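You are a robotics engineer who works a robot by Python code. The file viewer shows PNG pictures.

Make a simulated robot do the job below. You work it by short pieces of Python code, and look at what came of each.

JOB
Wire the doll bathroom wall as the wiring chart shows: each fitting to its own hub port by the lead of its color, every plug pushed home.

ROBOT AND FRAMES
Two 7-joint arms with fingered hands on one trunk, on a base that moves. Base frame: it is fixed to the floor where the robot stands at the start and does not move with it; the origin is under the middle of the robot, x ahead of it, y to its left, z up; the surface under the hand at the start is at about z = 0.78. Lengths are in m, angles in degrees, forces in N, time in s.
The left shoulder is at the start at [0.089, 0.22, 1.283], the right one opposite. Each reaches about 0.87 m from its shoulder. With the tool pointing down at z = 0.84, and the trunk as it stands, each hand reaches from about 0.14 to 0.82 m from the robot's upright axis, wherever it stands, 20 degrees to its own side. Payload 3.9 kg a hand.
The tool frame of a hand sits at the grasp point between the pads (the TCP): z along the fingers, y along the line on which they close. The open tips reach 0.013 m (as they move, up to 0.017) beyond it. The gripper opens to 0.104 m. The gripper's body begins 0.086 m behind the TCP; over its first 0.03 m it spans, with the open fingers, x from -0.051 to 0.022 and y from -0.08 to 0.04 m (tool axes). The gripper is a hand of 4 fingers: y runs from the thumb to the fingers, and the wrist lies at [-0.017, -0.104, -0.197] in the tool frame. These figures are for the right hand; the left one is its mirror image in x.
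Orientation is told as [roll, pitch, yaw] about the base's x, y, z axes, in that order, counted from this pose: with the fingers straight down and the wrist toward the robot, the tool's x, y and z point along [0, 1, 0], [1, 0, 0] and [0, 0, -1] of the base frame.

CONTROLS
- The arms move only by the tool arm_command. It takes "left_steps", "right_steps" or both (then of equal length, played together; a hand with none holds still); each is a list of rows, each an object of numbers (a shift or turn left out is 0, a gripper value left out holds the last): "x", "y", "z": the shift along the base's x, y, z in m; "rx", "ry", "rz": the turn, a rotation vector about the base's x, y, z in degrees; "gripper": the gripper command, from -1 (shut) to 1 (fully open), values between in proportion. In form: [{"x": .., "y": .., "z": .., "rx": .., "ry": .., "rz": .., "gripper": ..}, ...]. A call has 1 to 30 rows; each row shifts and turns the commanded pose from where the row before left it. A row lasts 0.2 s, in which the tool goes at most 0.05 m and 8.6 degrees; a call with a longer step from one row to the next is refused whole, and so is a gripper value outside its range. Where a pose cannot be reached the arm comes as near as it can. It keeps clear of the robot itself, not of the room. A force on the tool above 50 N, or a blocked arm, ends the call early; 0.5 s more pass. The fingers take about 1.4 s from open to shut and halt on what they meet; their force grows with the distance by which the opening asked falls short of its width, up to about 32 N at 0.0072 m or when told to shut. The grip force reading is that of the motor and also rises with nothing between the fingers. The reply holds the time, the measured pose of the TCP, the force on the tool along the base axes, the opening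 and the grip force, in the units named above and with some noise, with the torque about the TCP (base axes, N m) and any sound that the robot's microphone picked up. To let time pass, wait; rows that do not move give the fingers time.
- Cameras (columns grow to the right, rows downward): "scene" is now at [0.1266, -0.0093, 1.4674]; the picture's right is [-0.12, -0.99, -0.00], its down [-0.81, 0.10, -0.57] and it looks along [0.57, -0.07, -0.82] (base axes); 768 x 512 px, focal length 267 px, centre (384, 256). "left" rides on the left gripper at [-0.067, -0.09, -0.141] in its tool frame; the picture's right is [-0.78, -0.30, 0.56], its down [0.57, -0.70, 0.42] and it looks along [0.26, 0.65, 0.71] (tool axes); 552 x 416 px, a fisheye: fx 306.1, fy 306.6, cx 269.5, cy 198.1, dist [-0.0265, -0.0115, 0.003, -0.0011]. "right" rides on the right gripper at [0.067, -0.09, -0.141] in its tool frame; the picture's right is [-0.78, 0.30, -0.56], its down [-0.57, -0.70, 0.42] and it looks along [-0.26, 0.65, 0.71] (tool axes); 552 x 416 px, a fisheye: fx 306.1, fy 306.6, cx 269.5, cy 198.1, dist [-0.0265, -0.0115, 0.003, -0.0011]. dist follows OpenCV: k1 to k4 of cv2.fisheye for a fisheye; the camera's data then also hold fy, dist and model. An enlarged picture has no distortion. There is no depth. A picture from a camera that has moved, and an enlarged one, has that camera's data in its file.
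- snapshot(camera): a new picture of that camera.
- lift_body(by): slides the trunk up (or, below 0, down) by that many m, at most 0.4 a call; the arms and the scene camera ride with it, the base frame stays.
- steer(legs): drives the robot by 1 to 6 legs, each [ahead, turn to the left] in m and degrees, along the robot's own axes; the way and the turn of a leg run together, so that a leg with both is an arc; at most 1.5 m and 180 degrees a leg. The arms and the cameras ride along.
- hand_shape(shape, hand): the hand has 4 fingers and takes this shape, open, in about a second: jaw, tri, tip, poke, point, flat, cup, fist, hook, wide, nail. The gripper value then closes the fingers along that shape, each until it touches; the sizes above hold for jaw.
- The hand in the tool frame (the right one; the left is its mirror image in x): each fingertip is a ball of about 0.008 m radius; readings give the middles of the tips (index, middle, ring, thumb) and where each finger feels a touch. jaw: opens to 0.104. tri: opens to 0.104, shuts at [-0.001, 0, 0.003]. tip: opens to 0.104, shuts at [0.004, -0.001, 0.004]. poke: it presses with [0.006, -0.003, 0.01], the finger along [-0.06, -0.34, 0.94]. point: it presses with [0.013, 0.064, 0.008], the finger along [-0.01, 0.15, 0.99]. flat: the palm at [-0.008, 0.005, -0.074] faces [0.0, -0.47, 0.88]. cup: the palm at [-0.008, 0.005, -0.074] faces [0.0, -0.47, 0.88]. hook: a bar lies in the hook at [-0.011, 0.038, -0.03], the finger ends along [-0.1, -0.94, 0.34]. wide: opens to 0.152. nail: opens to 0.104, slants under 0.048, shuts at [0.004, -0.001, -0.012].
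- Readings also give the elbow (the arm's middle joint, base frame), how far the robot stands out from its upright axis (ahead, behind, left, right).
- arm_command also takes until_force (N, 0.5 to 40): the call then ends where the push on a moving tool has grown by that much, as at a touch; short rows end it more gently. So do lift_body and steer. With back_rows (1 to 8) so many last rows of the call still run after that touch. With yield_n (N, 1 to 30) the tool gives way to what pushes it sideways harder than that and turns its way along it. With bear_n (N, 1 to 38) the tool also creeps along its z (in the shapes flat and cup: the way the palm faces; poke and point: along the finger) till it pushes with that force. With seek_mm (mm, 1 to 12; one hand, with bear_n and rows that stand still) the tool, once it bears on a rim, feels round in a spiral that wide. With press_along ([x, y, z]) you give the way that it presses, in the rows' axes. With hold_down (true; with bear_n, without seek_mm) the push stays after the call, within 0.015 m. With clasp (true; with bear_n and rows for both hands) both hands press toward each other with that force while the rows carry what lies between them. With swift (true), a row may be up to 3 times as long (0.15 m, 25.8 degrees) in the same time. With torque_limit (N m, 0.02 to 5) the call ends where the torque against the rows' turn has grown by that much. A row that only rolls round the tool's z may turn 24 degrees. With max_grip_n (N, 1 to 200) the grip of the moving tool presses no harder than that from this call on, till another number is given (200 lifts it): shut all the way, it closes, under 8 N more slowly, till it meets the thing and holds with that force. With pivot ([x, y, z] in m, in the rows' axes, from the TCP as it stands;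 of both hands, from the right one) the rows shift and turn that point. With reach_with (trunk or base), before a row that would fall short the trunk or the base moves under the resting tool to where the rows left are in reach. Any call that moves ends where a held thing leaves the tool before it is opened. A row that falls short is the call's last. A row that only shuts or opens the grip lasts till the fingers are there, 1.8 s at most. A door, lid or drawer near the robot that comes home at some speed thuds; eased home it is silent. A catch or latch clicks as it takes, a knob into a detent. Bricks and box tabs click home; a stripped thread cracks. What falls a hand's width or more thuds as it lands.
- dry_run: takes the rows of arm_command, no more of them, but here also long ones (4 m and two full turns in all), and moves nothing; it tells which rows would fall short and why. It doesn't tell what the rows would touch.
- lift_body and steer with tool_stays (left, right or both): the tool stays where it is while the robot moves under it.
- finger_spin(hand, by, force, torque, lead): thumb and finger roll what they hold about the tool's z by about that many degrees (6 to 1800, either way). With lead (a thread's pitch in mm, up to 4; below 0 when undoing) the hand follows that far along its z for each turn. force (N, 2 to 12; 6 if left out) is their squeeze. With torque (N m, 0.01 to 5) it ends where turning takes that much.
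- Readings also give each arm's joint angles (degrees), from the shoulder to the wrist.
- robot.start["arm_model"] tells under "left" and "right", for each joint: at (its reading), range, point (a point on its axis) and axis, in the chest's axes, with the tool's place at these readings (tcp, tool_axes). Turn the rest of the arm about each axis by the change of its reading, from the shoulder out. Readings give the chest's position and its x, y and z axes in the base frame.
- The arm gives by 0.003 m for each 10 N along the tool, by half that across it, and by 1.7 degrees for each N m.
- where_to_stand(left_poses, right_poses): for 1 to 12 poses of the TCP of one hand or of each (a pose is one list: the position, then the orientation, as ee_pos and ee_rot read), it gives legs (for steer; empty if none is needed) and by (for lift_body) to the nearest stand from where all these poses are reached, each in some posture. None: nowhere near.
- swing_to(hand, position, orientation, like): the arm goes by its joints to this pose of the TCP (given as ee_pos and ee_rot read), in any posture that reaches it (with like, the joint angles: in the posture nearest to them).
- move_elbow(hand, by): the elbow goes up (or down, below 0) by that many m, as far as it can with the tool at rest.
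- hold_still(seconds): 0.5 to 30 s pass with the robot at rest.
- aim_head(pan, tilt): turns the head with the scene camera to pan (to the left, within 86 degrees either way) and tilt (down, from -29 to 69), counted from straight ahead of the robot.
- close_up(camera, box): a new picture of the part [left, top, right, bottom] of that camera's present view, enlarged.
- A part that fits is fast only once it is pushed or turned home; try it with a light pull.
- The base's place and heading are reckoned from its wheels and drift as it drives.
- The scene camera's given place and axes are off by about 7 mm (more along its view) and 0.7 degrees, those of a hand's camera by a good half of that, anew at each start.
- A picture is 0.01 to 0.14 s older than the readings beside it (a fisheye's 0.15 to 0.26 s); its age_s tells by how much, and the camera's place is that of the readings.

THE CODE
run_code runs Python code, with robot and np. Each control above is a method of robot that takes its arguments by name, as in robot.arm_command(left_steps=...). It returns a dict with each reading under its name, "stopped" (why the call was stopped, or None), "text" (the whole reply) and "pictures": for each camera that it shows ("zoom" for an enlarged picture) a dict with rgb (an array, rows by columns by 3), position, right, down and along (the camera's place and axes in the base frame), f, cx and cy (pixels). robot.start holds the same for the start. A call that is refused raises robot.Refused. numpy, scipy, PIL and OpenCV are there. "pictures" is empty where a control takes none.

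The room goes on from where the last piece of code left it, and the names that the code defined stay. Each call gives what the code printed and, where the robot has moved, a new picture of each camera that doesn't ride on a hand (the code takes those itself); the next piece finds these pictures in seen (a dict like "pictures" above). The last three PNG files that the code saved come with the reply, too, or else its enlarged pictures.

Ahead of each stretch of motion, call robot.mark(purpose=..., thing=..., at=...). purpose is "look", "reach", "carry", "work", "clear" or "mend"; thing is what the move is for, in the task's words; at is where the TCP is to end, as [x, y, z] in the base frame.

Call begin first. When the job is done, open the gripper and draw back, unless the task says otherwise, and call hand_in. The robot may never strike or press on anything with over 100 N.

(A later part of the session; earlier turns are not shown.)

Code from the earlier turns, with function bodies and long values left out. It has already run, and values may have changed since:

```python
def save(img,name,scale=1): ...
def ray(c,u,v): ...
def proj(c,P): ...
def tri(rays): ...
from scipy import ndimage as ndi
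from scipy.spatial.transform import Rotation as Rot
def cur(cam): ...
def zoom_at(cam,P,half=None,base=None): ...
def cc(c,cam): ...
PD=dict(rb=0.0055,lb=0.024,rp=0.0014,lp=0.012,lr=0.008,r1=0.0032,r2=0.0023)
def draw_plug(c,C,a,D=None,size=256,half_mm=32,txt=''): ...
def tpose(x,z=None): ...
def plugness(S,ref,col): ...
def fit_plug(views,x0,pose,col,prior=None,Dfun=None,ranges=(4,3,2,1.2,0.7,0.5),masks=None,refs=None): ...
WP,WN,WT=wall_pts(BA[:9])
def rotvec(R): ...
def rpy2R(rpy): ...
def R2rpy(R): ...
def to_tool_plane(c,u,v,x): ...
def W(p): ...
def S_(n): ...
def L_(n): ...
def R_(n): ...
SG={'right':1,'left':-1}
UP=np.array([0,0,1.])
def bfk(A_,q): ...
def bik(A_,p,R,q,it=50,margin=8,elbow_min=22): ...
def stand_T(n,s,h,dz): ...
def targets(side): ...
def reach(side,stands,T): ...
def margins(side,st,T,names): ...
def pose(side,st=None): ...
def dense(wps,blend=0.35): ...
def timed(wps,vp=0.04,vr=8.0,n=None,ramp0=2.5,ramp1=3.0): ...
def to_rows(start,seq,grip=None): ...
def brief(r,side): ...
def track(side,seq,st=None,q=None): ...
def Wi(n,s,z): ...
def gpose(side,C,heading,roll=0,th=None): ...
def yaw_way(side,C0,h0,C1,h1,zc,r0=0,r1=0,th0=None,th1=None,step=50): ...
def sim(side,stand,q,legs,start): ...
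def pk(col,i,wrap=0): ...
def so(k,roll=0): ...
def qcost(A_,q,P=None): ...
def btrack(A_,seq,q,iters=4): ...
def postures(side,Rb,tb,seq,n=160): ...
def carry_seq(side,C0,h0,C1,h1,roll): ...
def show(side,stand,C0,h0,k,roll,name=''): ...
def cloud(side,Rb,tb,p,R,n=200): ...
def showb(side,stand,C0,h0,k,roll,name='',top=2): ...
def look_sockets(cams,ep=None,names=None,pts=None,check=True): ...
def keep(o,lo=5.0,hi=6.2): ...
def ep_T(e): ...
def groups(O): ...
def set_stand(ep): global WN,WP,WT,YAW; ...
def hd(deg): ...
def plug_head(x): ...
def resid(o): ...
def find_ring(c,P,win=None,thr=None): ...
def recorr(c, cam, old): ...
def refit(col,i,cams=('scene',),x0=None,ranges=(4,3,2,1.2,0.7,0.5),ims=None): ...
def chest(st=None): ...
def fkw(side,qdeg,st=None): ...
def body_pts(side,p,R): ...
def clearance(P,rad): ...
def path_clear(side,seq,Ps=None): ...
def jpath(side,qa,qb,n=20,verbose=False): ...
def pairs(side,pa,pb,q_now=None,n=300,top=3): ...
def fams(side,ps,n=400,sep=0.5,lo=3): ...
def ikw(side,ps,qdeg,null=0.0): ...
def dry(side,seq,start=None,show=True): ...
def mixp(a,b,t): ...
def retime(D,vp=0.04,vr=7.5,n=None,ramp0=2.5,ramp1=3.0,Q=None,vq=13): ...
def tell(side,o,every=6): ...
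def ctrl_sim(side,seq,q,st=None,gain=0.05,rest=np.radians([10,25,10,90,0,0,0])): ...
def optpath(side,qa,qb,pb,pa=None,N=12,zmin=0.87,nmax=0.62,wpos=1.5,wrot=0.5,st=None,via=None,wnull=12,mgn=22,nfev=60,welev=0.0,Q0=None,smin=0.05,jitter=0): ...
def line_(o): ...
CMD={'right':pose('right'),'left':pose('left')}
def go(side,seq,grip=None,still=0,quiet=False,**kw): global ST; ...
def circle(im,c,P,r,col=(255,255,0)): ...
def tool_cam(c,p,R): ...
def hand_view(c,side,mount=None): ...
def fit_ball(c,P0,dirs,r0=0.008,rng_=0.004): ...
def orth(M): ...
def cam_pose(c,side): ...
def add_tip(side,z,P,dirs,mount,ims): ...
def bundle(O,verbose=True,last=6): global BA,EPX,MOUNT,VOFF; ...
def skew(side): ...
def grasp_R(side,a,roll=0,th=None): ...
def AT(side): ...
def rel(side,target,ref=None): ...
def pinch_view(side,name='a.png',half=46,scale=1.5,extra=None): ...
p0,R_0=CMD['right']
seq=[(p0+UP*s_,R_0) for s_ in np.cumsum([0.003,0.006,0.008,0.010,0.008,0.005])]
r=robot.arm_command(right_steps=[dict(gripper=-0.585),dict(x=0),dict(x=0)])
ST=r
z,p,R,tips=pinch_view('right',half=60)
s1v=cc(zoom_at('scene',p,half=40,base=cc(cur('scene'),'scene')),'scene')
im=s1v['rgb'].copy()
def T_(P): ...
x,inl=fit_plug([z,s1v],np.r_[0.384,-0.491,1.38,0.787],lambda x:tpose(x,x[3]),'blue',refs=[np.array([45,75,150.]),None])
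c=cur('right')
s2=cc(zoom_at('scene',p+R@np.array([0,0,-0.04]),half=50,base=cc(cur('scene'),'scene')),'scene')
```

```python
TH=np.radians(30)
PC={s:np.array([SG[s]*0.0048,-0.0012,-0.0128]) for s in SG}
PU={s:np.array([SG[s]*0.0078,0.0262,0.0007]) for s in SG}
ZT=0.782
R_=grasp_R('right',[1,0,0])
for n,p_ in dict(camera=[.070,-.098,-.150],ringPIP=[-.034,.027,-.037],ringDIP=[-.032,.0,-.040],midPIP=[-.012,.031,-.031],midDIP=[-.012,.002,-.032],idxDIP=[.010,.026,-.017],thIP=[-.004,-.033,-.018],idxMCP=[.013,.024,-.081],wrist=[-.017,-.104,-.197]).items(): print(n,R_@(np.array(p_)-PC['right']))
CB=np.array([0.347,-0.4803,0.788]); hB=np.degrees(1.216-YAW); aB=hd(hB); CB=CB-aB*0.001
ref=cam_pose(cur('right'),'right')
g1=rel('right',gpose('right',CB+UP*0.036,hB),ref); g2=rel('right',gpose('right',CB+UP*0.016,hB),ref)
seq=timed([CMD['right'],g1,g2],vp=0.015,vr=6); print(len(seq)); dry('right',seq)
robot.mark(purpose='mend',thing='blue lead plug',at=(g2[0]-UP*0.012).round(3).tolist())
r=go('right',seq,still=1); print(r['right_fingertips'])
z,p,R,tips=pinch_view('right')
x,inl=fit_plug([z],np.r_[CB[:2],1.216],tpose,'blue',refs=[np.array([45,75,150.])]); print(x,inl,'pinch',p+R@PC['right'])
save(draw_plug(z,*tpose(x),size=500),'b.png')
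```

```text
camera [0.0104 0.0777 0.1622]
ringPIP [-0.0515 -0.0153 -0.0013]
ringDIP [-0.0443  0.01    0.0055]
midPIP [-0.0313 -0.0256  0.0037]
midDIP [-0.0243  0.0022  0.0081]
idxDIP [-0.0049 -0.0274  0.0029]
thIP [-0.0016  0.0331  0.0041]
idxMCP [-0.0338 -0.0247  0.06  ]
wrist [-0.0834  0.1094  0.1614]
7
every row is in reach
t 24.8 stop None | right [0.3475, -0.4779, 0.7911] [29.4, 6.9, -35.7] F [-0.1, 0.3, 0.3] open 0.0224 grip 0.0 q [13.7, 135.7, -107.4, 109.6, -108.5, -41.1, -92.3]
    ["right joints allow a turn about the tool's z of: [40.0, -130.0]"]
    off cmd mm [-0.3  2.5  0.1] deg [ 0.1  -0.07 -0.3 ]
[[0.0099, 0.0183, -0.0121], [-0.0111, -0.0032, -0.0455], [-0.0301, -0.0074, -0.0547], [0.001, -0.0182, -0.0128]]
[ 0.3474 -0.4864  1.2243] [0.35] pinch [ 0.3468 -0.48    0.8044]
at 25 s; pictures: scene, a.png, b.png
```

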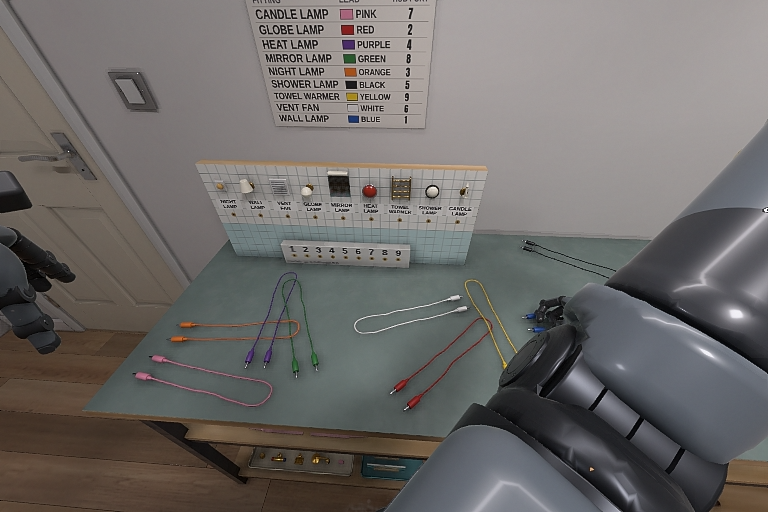

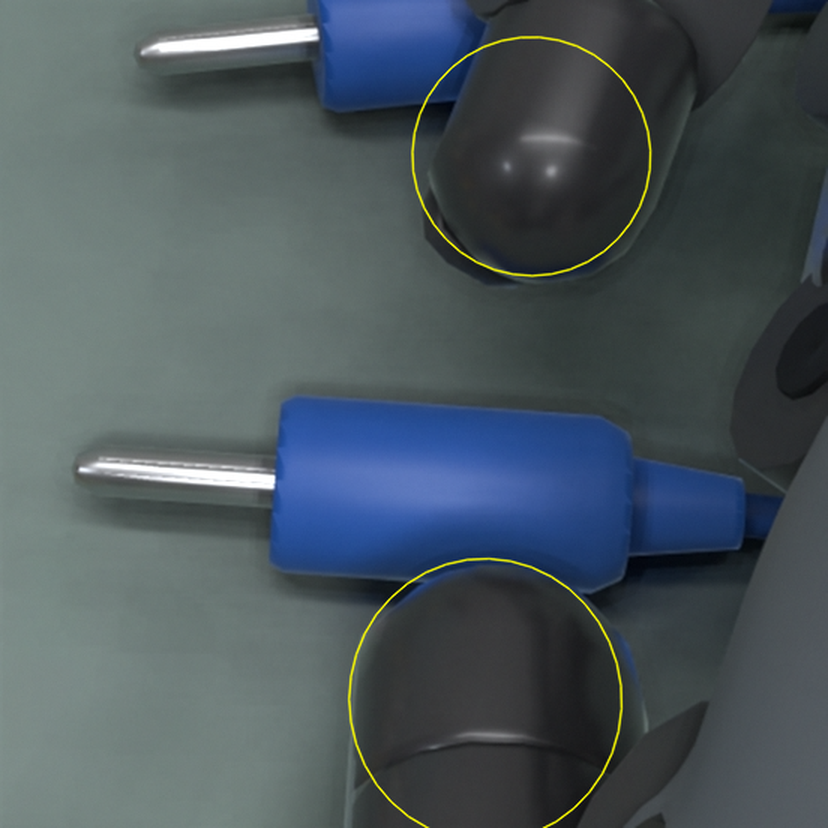

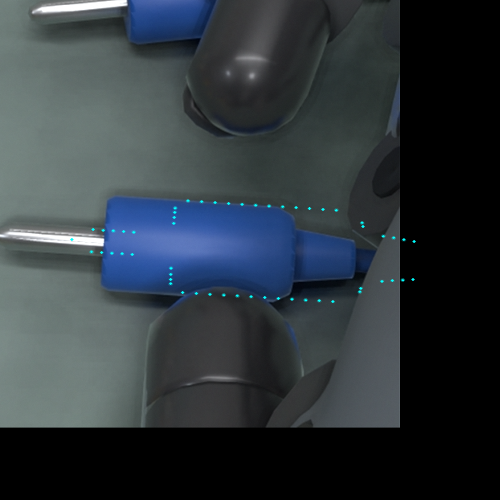

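```python
REF=dict(blue=[45,75,150],red=[150,30,30],green=[40,120,50],yellow=[190,150,25],orange=[200,95,30],pink=[195,110,145],purple=[80,40,130],white=[190,185,185],black=[22,22,22])
REF={k:np.array(v,float) for k,v in REF.items()}
def coarse(c,col,x0,pose,steps,ref=None):
    """grid search: body points should be of the plug's colour, points around it not"""
    img=ndi.gaussian_filter(c['rgb'].astype(float),(1,1,0)); pl=plugness(img,REF[col] if ref is None else ref,col)
    h=PD['lb']/2; r=PD['rb']
    ins=[(s,w) for s in np.linspace(-h+.0012,h-.001,8) for w in(-r+.001,0,r-.001)]+[(-h-.003,0),(-h-.006,0)]
    out=[(s,w*(r+.0013)) for s in np.linspace(-h+.002,h-.001,6) for w in(-1,1)]+[(h+.0022,w) for w in(-.004,-.002,0,.002,.004)]+[(h+.006,0),(h+.009,0)]+[(-h-.003,w) for w in(-.005,.005)]*2
    L=np.array(ins+out); wt=np.r_[np.ones(len(ins))/len(ins),-np.ones(len(out))/len(out)]
    G=np.stack(np.meshgrid(*steps,indexing='ij'),-1).reshape(-1,len(steps))+np.array(x0)
    CA=[pose(g) for g in G]; C=np.array([k[0] for k in CA]); A=np.array([k[1] for k in CA]); Wv=np.cross(A,c['position']-C); Wv/=np.linalg.norm(Wv,axis=1)[:,None]
    P=C[:,None]+A[:,None]*L[None,:,:1]+Wv[:,None]*L[None,:,1:]; uv=proj(c,P.reshape(-1,3))
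    v=ndi.map_coordinates(pl,[uv[:,1]-.5,uv[:,0]-.5],order=1,cval=0).reshape(len(G),-1); sc=v@wt; i=sc.argmax(); return G[i],sc[i]
def locate(c,col,x0,span=0.010,ang=16,z=None,ref=None):
    ps=lambda x:tpose(x,z); g=np.arange(-span,span+1e-6,0.001)
    x,sc=coarse(c,col,x0,ps,[g,g,np.radians(np.arange(-ang,ang+1,4))],ref)
    x,inl=fit_plug([c],x,ps,col,ranges=(1.5,1.0,0.7,0.5)); return x,inl[0],round(sc,2)
x,inl,sc=locate(z,'blue',np.r_[CB[:2],1.216]); m=p+R@PC['right']; print(x,inl,sc,'pinch',m)
aB=tpose(x)[1]; d=np.r_[x[:2]-m[:2],0]-aB*0.0015; print(d)
if inl>0.7 and np.linalg.norm(d)<0.006:
    p0,R_0=CMD['right']; seq=[(p0+d*min(1,(k+1)/3)-UP*s_,R_0) for k,s_ in enumerate(np.cumsum([0.001,0.002,0.003,0.002]+[0.0012]*10))]
    r=go('right',seq,until_force=2.5); print(r['right_fingertips'])
    z,p,R,tips=pinch_view('right'); m=p+R@PC['right']; print('pinch',m,'tips z',tips[[0,3],2])
    print(locate(z,'blue',x,span=0.004,ang=8))
    s1v=cc(zoom_at('scene',p,half=40,base=cc(cur('scene'),'scene')),'scene'); save(s1v['rgb'],'b.png')
```

```text
[ 0.3503 -0.478   1.2151] 0.67 0.81 pinch [ 0.3468 -0.48    0.8044]
[0.0031 0.0005 0.    ]
at 25 s; pictures: none, as the robot has not moved
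```

```python
p0,R_0=CMD['right']; seq=[(p0+d*min(1,(k+1)/3)-UP*s_,R_0) for k,s_ in enumerate(np.cumsum([0.001,0.002,0.003,0.002]+[0.0012]*10))]
r=go('right',seq,until_force=2.5); print(r['right_fingertips'])
z,p,R,tips=pinch_view('right'); m=p+R@PC['right']; print('pinch',m,'tips z',tips[[0,3],2])
print(locate(z,'blue',x,span=0.004,ang=8))
s1v=cc(zoom_at('scene',p,half=40,base=cc(cur('scene'),'scene')),'scene'); save(s1v['rgb'],'b.png')
```

```text
t 26.2 stop stopped in row 5 (right hand): the force on the tool changed by as much as was asked; the commanded pose now lies on the row's line, as far along as the tool got | right [0.3505, -0.4781, 0.7836] [29.5, 6.9, -35.6] F [-0.1, 0.4, 0.2] open 0.0216 grip 0.1 q [14.1, 134.4, -107.5, 108.8, -107.7, -40.8, -92.9]
    ['right_touch: [[0.0075, 0.0357, -0.0081], -, -, -]', "right joints allow a turn about the tool's z of: [50.0, -130.0]", "stopped in row 5 (right hand): the force on the tool changed by as much as was asked; the commanded pose now lies on the row's line, as far along as the tool got"]
    off cmd mm [0. 0. 0.] deg [0. 0. 0.]
[[0.009, 0.0172, -0.0122], [-0.0111, -0.0032, -0.0455], [-0.0301, -0.0074, -0.0547], [0.001, -0.0182, -0.0128]]
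pinch [ 0.3495 -0.4808  0.7976] tips z [0.797  0.7978]
(array([ 0.349 , -0.4779,  1.2203]), 0.69, np.float64(0.77))
at 26 s; pictures: scene, a.png, b.png
```

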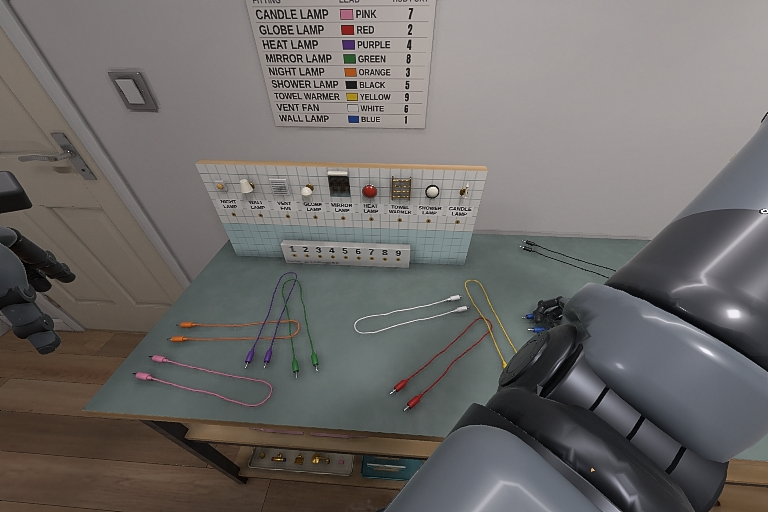

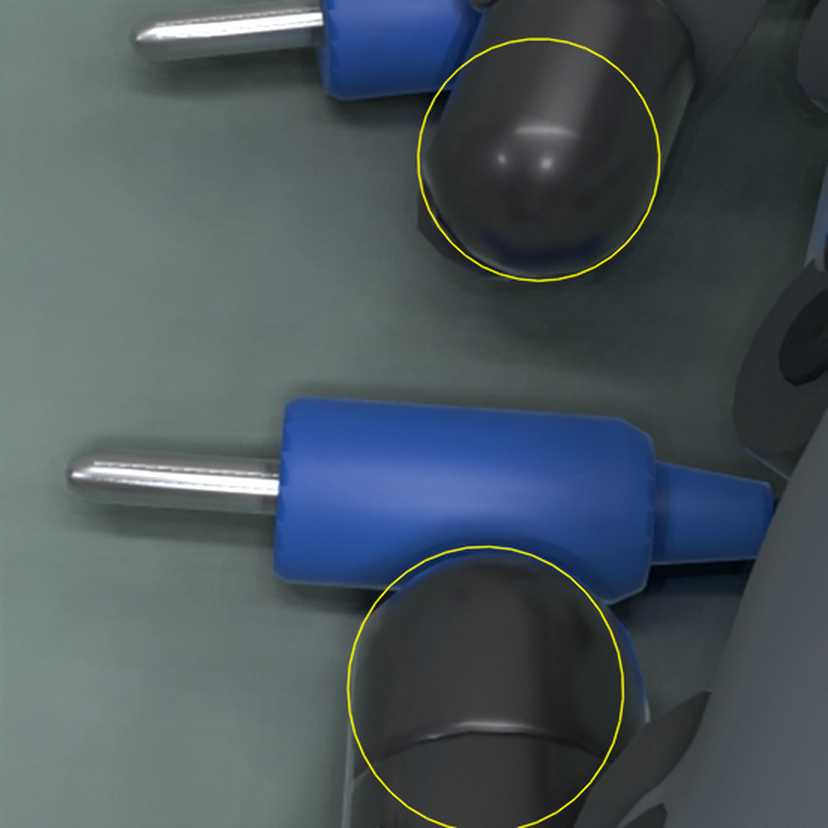

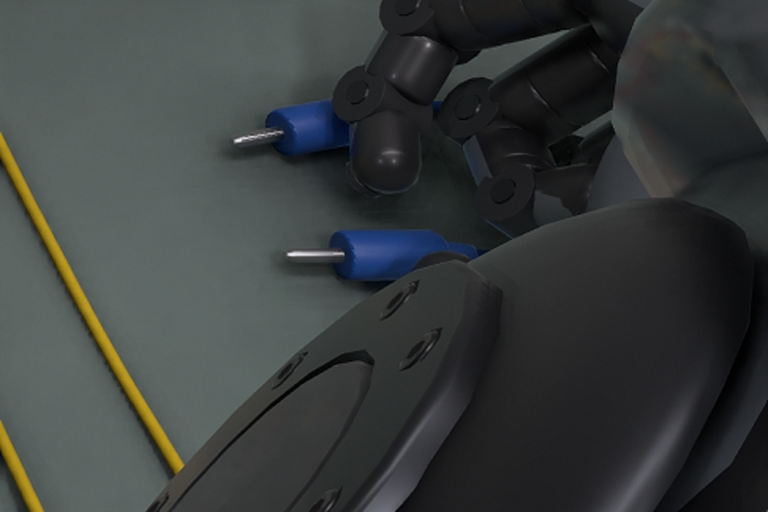

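```python
left_of=np.cross(UP,aB); d=left_of*0.0042+aB*0.001
p0,R_0=CMD['right']; seq=[(p0+d*min(1,(k+1)/2)-UP*s_,R_0) for k,s_ in enumerate(np.cumsum([0,0.0008]+[0.0012]*9))]
r=go('right',seq,until_force=2.5); print(r['right_fingertips'])
z,p,R,tips=pinch_view('right'); m=p+R@PC['right']; print('pinch',m,'tips z',tips[[0,3],2])
print(locate(z,'blue',x,span=0.004,ang=8))
s1v=cc(zoom_at('scene',p,half=40,base=cc(cur('scene'),'scene')),'scene'); save(s1v['rgb'],'b.png')
```

```text
t 27.9 stop stopped in row 5 (right hand): the force on the tool changed by as much as was asked; the commanded pose now lies on the row's line, as far along as the tool got | right [0.3483, -0.4761, 0.782] [29.5, 6.9, -35.6] F [0.0, -0.2, 0.5] open 0.0207 grip 0.1 q [14.2, 134.3, -108.0, 109.2, -107.1, -41.1, -93.9]
    ['right_touch: [[0.0092, 0.0377, -0.009], -, -, -]', "right joints allow a turn about the tool's z of: [50.0, -130.0]", "stopped in row 5 (right hand): the force on the tool changed by as much as was asked; the commanded pose now lies on the row's line, as far along as the tool got"]
    off cmd mm [0. 0. 0.] deg [0. 0. 0.]
[[0.0092, 0.0181, -0.0107], [-0.0111, -0.0032, -0.0455], [-0.0301, -0.0074, -0.0547], [0.0003, -0.0197, -0.0127]]
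pinch [ 0.3476 -0.4786  0.7965] tips z [0.7945 0.7964]
(array([ 0.3495, -0.4776,  1.2211]), 0.95, np.float64(0.81))
at 28 s; pictures: scene, a.png, b.png
```

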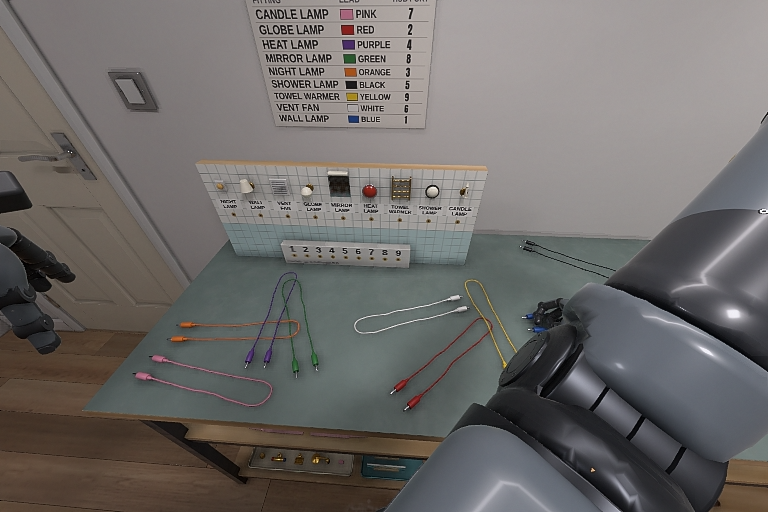

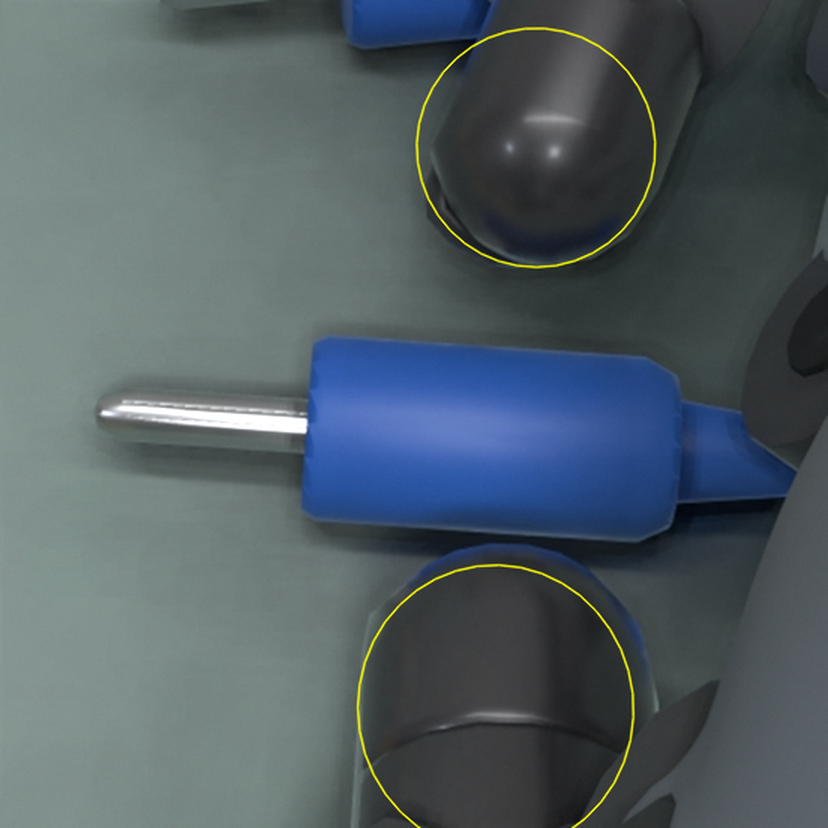

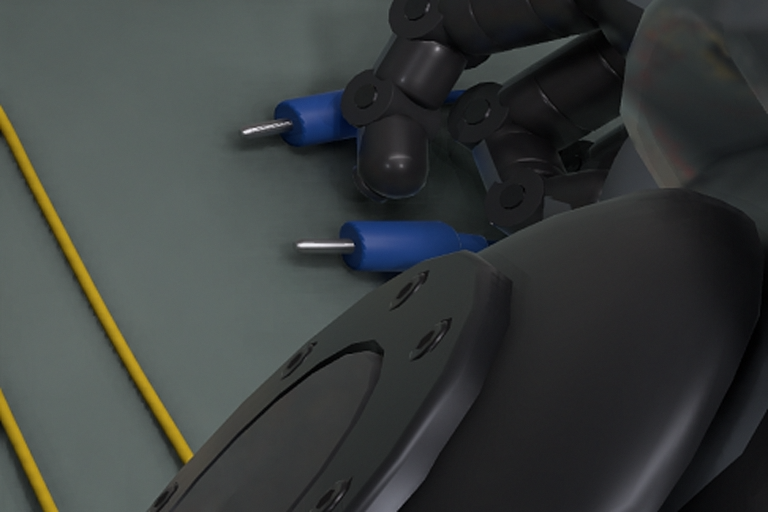

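```python
d=left_of*0.0055
p0,R_0=CMD['right']; seq=[(p0+d*min(1,(k+1)/3)-UP*s_,R_0) for k,s_ in enumerate(np.cumsum([0,0.0005,0.0008]+[0.0012]*8))]
r=go('right',seq,until_force=3.0); print(r['right_fingertips'])
z,p,R,tips=pinch_view('right'); m=p+R@PC['right']; print('pinch',m,'tips z',tips[[0,3],2])
print(locate(z,'blue',x,span=0.006,ang=12))
s1v=cc(zoom_at('scene',p,half=40,base=cc(cur('scene'),'scene')),'scene'); save(s1v['rgb'],'b.png')
```

```text
t 30.2 stop stopped in row 9 (right hand): the force on the tool changed by as much as was asked; the commanded pose now lies on the row's line, as far along as the tool got | right [0.3427, -0.474, 0.7781] [29.1, 6.6, -35.7] F [0.2, 0.3, 1.7] open 0.0222 grip 0.1 q [14.4, 133.6, -109.3, 109.5, -105.7, -41.5, -96.2]
    ["right joints allow a turn about the tool's z of: [40.0, -130.0]", "stopped in row 9 (right hand): the force on the tool changed by as much as was asked; the commanded pose now lies on the row's line, as far along as the tool got"]
    off cmd mm [0. 0. 0.] deg [0. 0. 0.]
[[0.0086, 0.0178, -0.0123], [-0.0111, -0.0032, -0.0455], [-0.0301, -0.0074, -0.0547], [0.0003, -0.0197, -0.0127]]
pinch [ 0.3413 -0.4752  0.7931] tips z [0.7923 0.7929]
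(array([ 0.3475, -0.4761,  1.2248]), 0.69, np.float64(0.74))
at 30 s; pictures: scene, a.png, b.png
```

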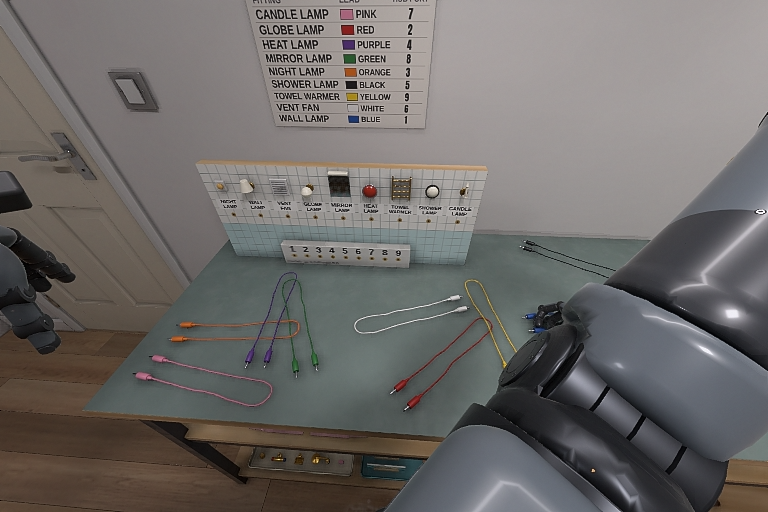

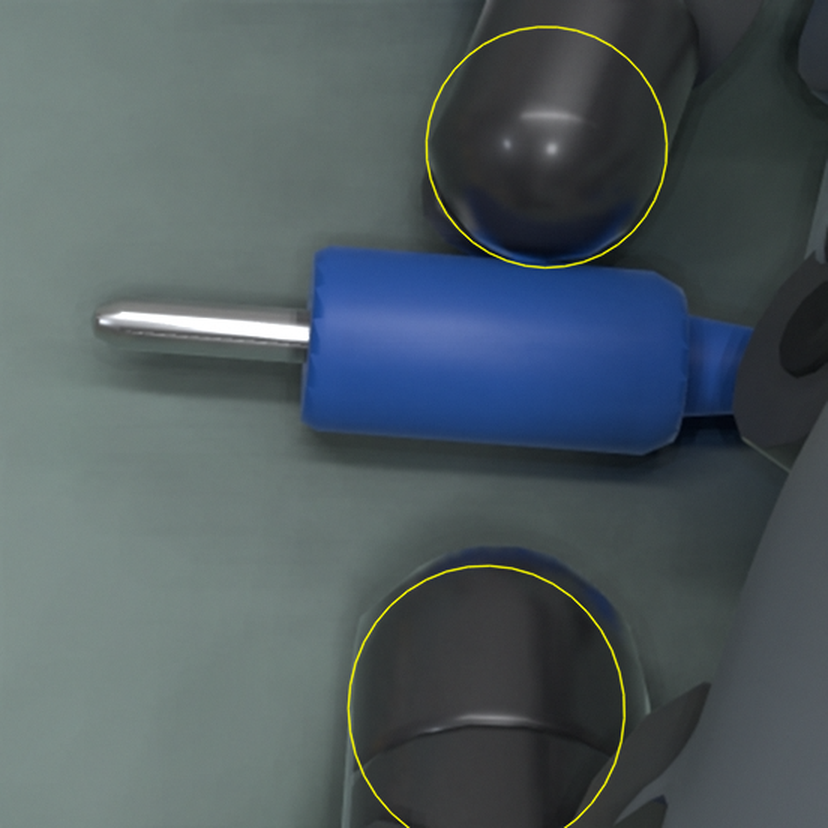

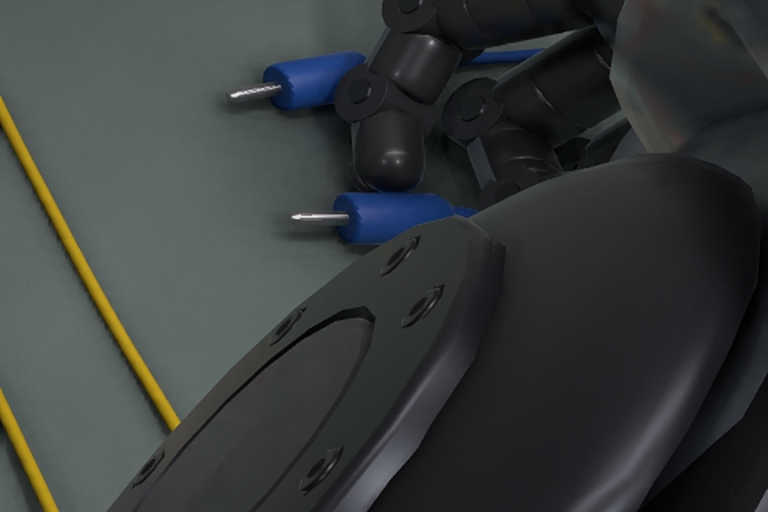

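```python
print('torque',ST['right_wrist_torque'],'force',ST['right_ft_force'],'left_of',left_of)
def about(ps,side,axis,deg,shift=0):
    p,R=ps; c=p+R@PC[side]; D=Rot.from_rotvec(np.array(axis)*np.radians(deg)).as_matrix(); return c+shift-D@R@PC[side],D@R
c0=CMD['right']; seq=[about(c0,'right',left_of,a_,-UP*s_) for a_,s_ in zip([1.5,3,4,4,4,4,4],np.cumsum([0,0.0003,0.0008,0.001,0.001,0.001,0.001]))]
print('pin elevation after',np.degrees(np.arcsin((seq[-1][1]@AT('right'))[2])))
r=go('right',seq,until_force=2.5); print(r['right_fingertips'],r['right_wrist_torque'])
z,p,R,tips=pinch_view('right'); m=p+R@PC['right']; print('pinch',m,'tips z',tips[[0,3],2])
```

```text
torque [-0.08, 0.01, -0.01] force [0.2, 0.3, 1.7] left_of [-0.9374  0.3483  0.    ]
pin elevation after -4.275398348425036
t 31.9 stop stopped in row 6 (right hand): the force on the tool changed by as much as was asked; the commanded pose now lies on the row's line, as far along as the tool got | right [0.341, -0.4757, 0.7757] [25.3, 5.7, -36.1] F [0.6, -0.1, 1.1] open 0.0223 grip 0.0 q [14.9, 135.1, -109.0, 111.7, -102.9, -37.7, -101.3]
    ['right_touch: [[0.0038, 0.0208, -0.0048], -, -, -]', "right joints allow a turn about the tool's z of: [40.0, -130.0]", "stopped in row 6 (right hand): the force on the tool changed by as much as was asked; the commanded pose now lies on the row's line, as far along as the tool got"]
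    off cmd mm [0. 0. 0.] deg [0. 0. 0.]
[[0.0086, 0.0178, -0.0123], [-0.0111, -0.0032, -0.0455], [-0.0301, -0.0074, -0.0547], [0.001, -0.0196, -0.0132]] [-0.04, 0.04, -0.01]
pinch [ 0.3423 -0.4753  0.7885] tips z [0.7878 0.7891]
at 32 s; pictures: scene, a.png
```

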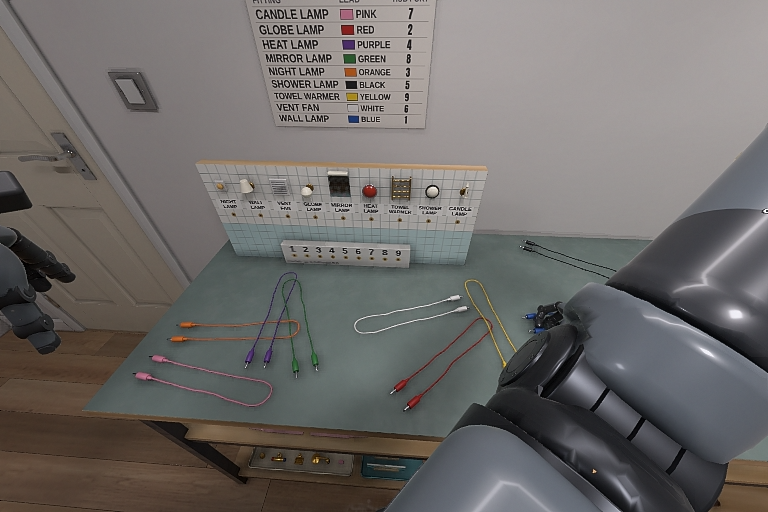

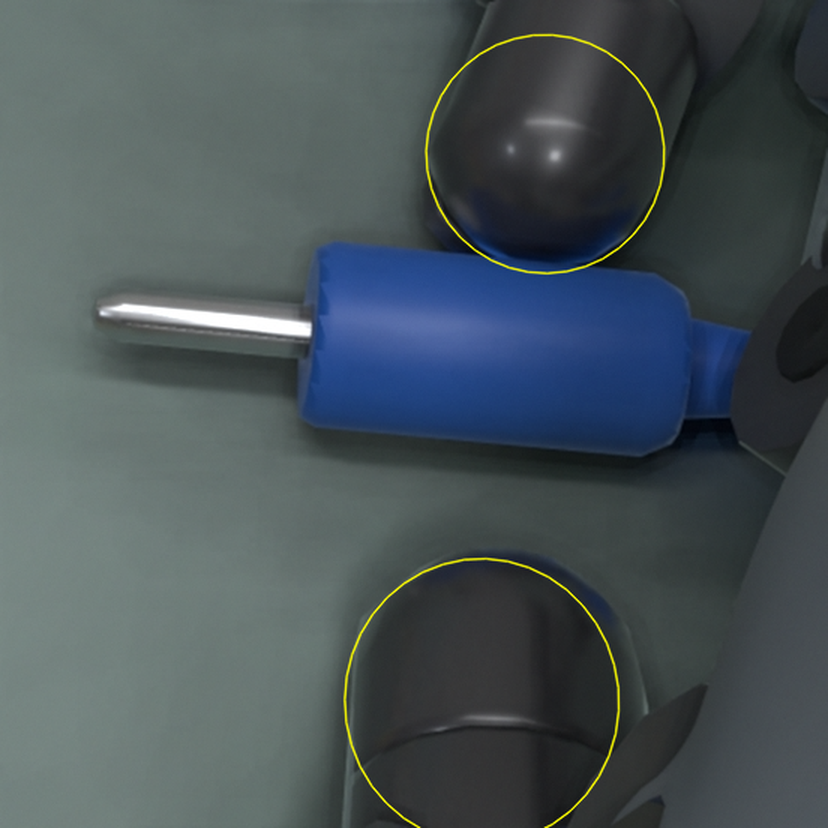

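```python
r=robot.arm_command(right_steps=[dict(gripper=-1),dict(x=0)],max_grip_n=5,bear_n=2.5,press_along=[0,0,-1]); ST=r; brief(r,'right'); print(r['right_fingertips'])
z,p,R,tips=pinch_view('right','a.png',scale=1); print('pinch',p+R@PC['right'])
CMD['right']=pose('right'); p0,R_0=CMD['right']
robot.mark(purpose='carry',thing='blue lead plug to hub port 1',at=(WP['h1']-WN*0.015).round(3).tolist())
seq=[(p0+UP*s_,R_0) for s_ in np.cumsum([0.004,0.008,0.008,0.008,0.008,0.004])]
r=go('right',seq,still=1); print(r['right_fingertips'])
z,p,R,tips=pinch_view('right','b.png')
s1v=cc(zoom_at('scene',p,half=40,base=cc(cur('scene'),'scene')),'scene'); save(s1v['rgb'],'c.png')
```

```text
t 33.8 stop None | right [0.3408, -0.4753, 0.7755] [25.3, 5.7, -36.1] F [-0.7, 2.6, 3.0] open 0.0078 grip 4.8 q [14.9, 135.0, -109.0, 111.6, -102.9, -37.7, -101.3]
    ['left_mean force: [0.09, 0.1, 0.37]', 'right_mean force: [-0.3, 0.65, 3.06]', 'right_touch: [[0.0054, 0.0023, -0.0121], -, -, [-0.0001, -0.0078, -0.0073]]', "right joints allow a turn about the tool's z of: [40.0, -130.0]"]
[[0.0085, 0.0073, -0.0124], [-0.0112, -0.0029, -0.0526], [-0.0299, -0.0072, -0.0604], [0.0016, -0.0141, -0.0134]]
pinch [ 0.3421 -0.4749  0.7884]
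t 35.5 stop None | right [0.3411, -0.4769, 0.8172] [25.3, 5.7, -36.2] F [0.0, 0.1, 0.1] open 0.0063 grip 2.9 q [10.7, 142.9, -104.0, 115.0, -108.9, -37.7, -93.1]
    ['right_touch: [[0.005, 0.0034, -0.0112], -, -, [0.0018, -0.0077, -0.0111]]', "right joints allow a turn about the tool's z of: [20.0, -130.0]"]
    off cmd mm [ 0.3 -1.6  1.7] deg [ 0.   0.  -0.1]
[[0.0085, 0.0073, -0.0124], [-0.0118, -0.0027, -0.0516], [-0.03, -0.0065, -0.0594], [-0.0005, -0.0152, -0.0134]]
at 36 s; pictures: scene, a.png, b.png, c.png
```

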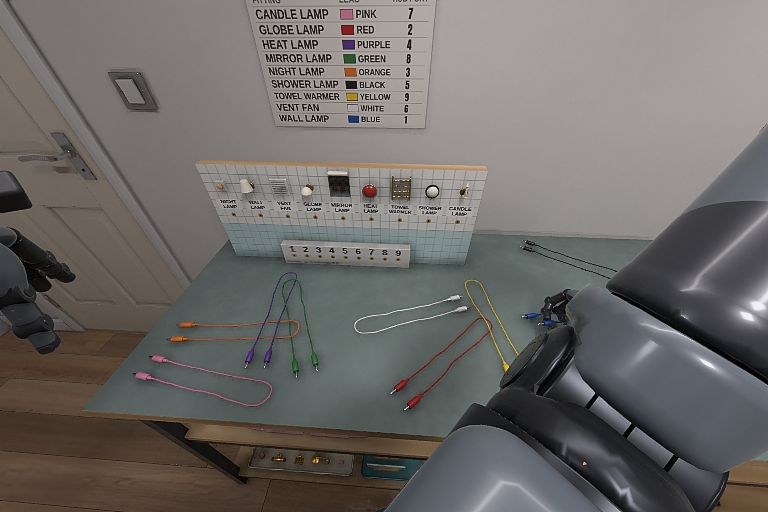

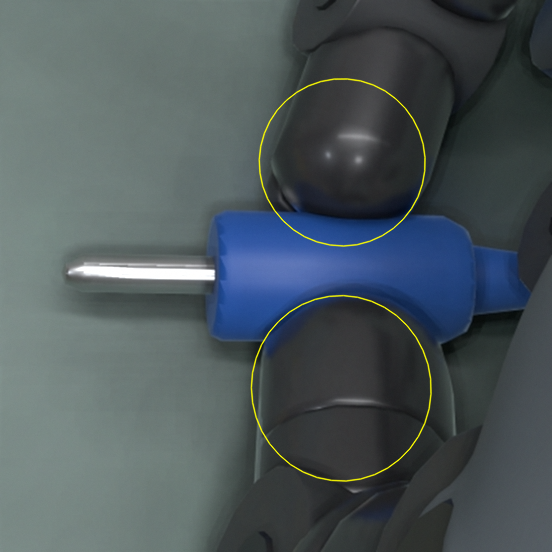

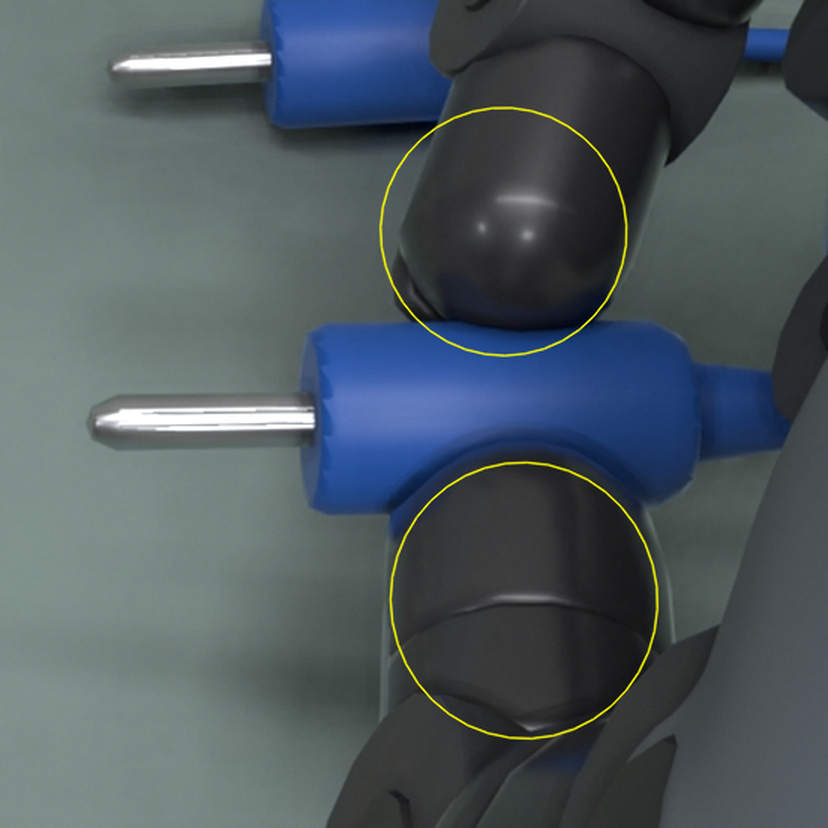

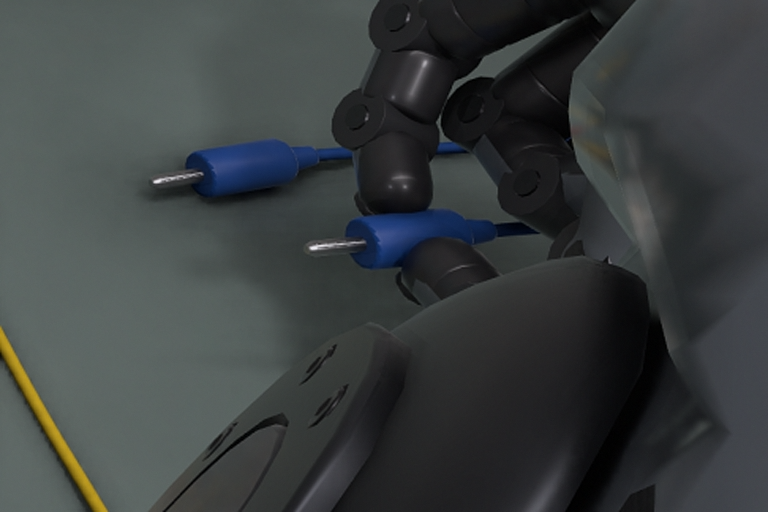

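```python
def fpose(x): return x[:3],np.array([np.cos(x[3])*np.cos(x[4]),np.sin(x[3])*np.cos(x[4]),np.sin(x[4])])
def in_hand(side,C,a,p,R):
    Ct=R.T@(C-p)-PC[side]; at=skew(side).T@(R.T@a); G=grasp_R(side,[1,0,0],th=np.arctan2(at[2],abs(at[0])))
    print('  plug centre from pinch (fwd,left,up) mm',(G@Ct*1000).round(1),'tilt %.1f'%np.degrees(np.arctan2(at[2],abs(at[0]))),'side %.1f'%np.degrees(np.arcsin(at[1])))
m=p+R@PC['right']
pin,e=tri([ray(s1v,304,248),ray(z,87/1.5,423/1.5)]); rel_,e2=tri([ray(s1v,495,230),ray(z,800/1.5,410/1.5)]); print(pin,e,rel_,e2,'elev',np.degrees(np.arcsin((pin-rel_)[2]/np.linalg.norm(pin-rel_))),np.linalg.norm(pin-rel_))
a0=(pin-rel_)/np.linalg.norm(pin-rel_); C0=pin-a0*0.0248
def fingermask(c,tips,rad=0.0095):
    def f(P,I):
        w=np.ones(len(P))
        for t in tips:
            d=P-c['position']; L=np.linalg.norm(d,axis=1); d=d/L[:,None]; v=t-c['position']; w*=np.linalg.norm(np.cross(v,d),axis=1)>rad
        return w
    return f
xx,inl=fit_plug([z,s1v],np.r_[C0,np.arctan2(a0[1],a0[0]),np.arcsin(a0[2])],fpose,'blue',ranges=(1.5,1,0.7,0.5),masks=[fingermask(z,tips[[3]]),fingermask(s1v,tips[[3]])]); print(xx,inl,np.degrees(xx[3:]))
in_hand('right',*fpose(xx),p,R)
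save(np.hstack([draw_plug(v,*fpose(xx),size=450) for v in(z,s1v)]),'a.png')
ti,e=tri([ray(s1v,394,180),ray(z,512/1.5,218/1.5)]); print('index ball',R.T@(ti-p),ST['right_fingertips'][0])
```

```text
[ 0.3451 -0.4517  0.8267] [np.float64(4.834788176319668e-06), np.float64(4.8347881762105675e-06)] [ 0.3339 -0.4962  0.8274] [np.float64(0.0004743891911001102), np.float64(0.00047438919110017846)] elev -0.7956580885990827 0.04586117740762268
[ 0.3393 -0.4771  0.826   1.3694  0.0542] [0.67, 0.6] [78.4632  3.103 ]
  plug centre from pinch (fwd,left,up) mm [ 0.2  2.  -4. ] tilt 22.6 side -9.1
index ball [ 0.0092  0.0073 -0.0143] [0.0085, 0.0073, -0.0124]
at 36 s; pictures: a.png
```

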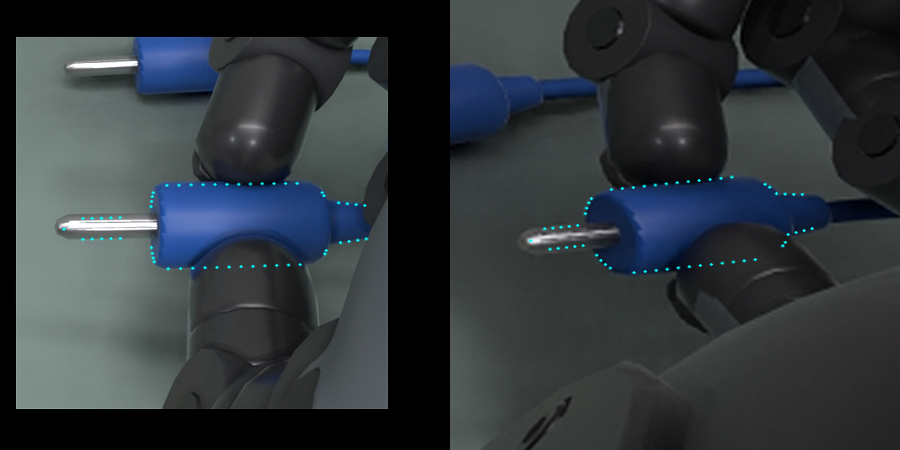

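```python
robot.mark(purpose='mend',thing='blue lead plug',at=[0.341,-0.476,0.779])
p0,R_0=CMD['right']; seq=[(p0-UP*s_,R_0) for s_ in np.cumsum([0.005,0.010,0.010,0.007,0.003])]
r=go('right',seq,grip=-1,still=3,max_grip_n=14); print(r['right_fingertips'])
z,p,R,tips=pinch_view('right','a.png',scale=1.5)
s1v=cc(zoom_at('scene',p,half=40,base=cc(cur('scene'),'scene')),'scene'); save(s1v['rgb'],'c.png')
```

```text
t 37.2 stop None | right [0.3399, -0.4768, 0.7798] [25.3, 5.7, -36.2] F [-0.3, -0.5, -0.1] open 0.0048 grip 5.8 q [13.8, 135.7, -108.1, 111.8, -103.4, -38.1, -100.3]
    ['left_mean force: [-0.08, 0.19, -0.12]', 'right_mean force: [0.07, 0.11, 0.58]', 'right_touch: [[0.0052, 0.0031, -0.0106], -, -, [0.003, -0.0083, -0.0088]]', "right joints allow a turn about the tool's z of: [40.0, -130.0]"]
    off cmd mm [-0.9 -1.5 -0.7] deg [ 0.   0.  -0.1]
[[0.0076, 0.0071, -0.0126], [-0.0116, -0.0023, -0.0576], [-0.0301, -0.0035, -0.0645], [-0.0004, -0.0135, -0.0129]]
at 37 s; pictures: scene, a.png, c.png
```

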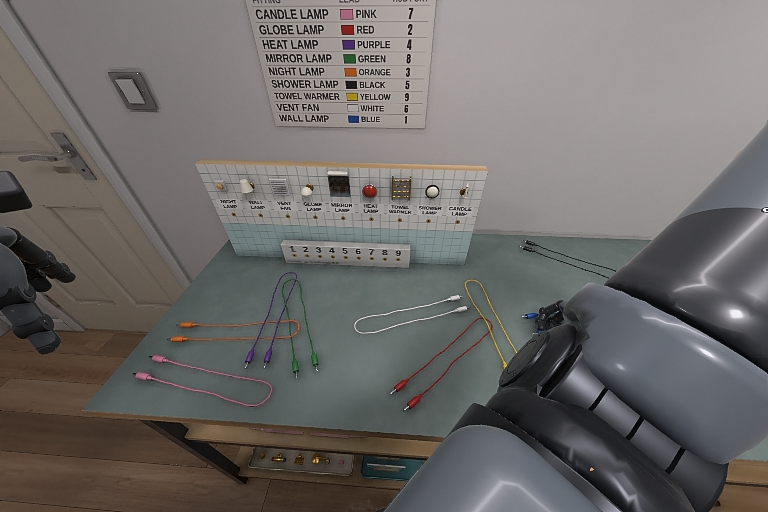

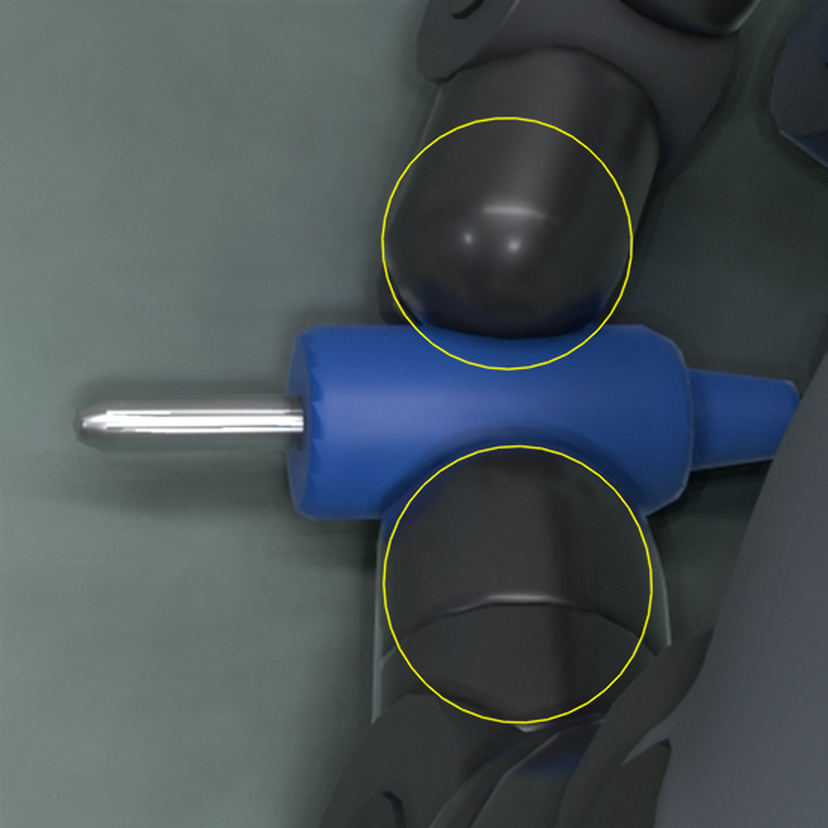

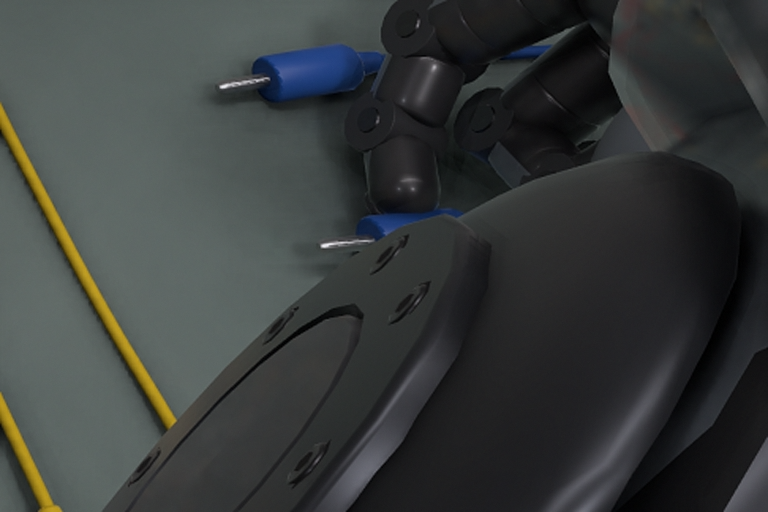

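```python
p0,R_0=CMD['right']
r=go('right',[(p0-UP*0.0025,R_0)],quiet=True)
r=robot.arm_command(right_steps=[dict(gripper=-0.62)],max_grip_n=5); ST=r
p0,R_0=CMD['right']; aB=hd(np.degrees(1.36-YAW))
seq=[(p0+UP*s_-aB*s_*0.6,R_0) for s_ in np.cumsum([0.004,0.010,0.013,0.010,0.004])]
r=go('right',seq,quiet=True)
r=robot.hand_shape(shape='tip',hand='right'); ST=r; brief(r,'right')
TH=np.radians(37)
PC={s:np.array([SG[s]*0.0038,-0.0015,0.0035]) for s in SG}
PU={s:np.array([SG[s]*0.0078,0.0245,0.001]) for s in SG}
ZT=0.7805
c=cc(cur('right'),'right'); z=cc(zoom_at('right',np.array([0.34,-0.476,0.786]),base=c),'right')
x,inl,sc=locate(z,'blue',[0.340,-0.476,1.36]); print(x,inl,sc); save(draw_plug(z,*tpose(x),size=500),'b.png')
```

```text
t 41.8 stop None | right [0.3371, -0.5009, 0.8161] [25.3, 5.6, -36.1] F [-0.1, 1.0, 0.4] open 0.0979 grip 0.2 q [9.3, 140.9, -104.7, 110.6, -110.6, -40.7, -90.4]
[ 0.3451 -0.4818  1.4357] 0.89 0.86
at 42 s; pictures: scene, b.png
```

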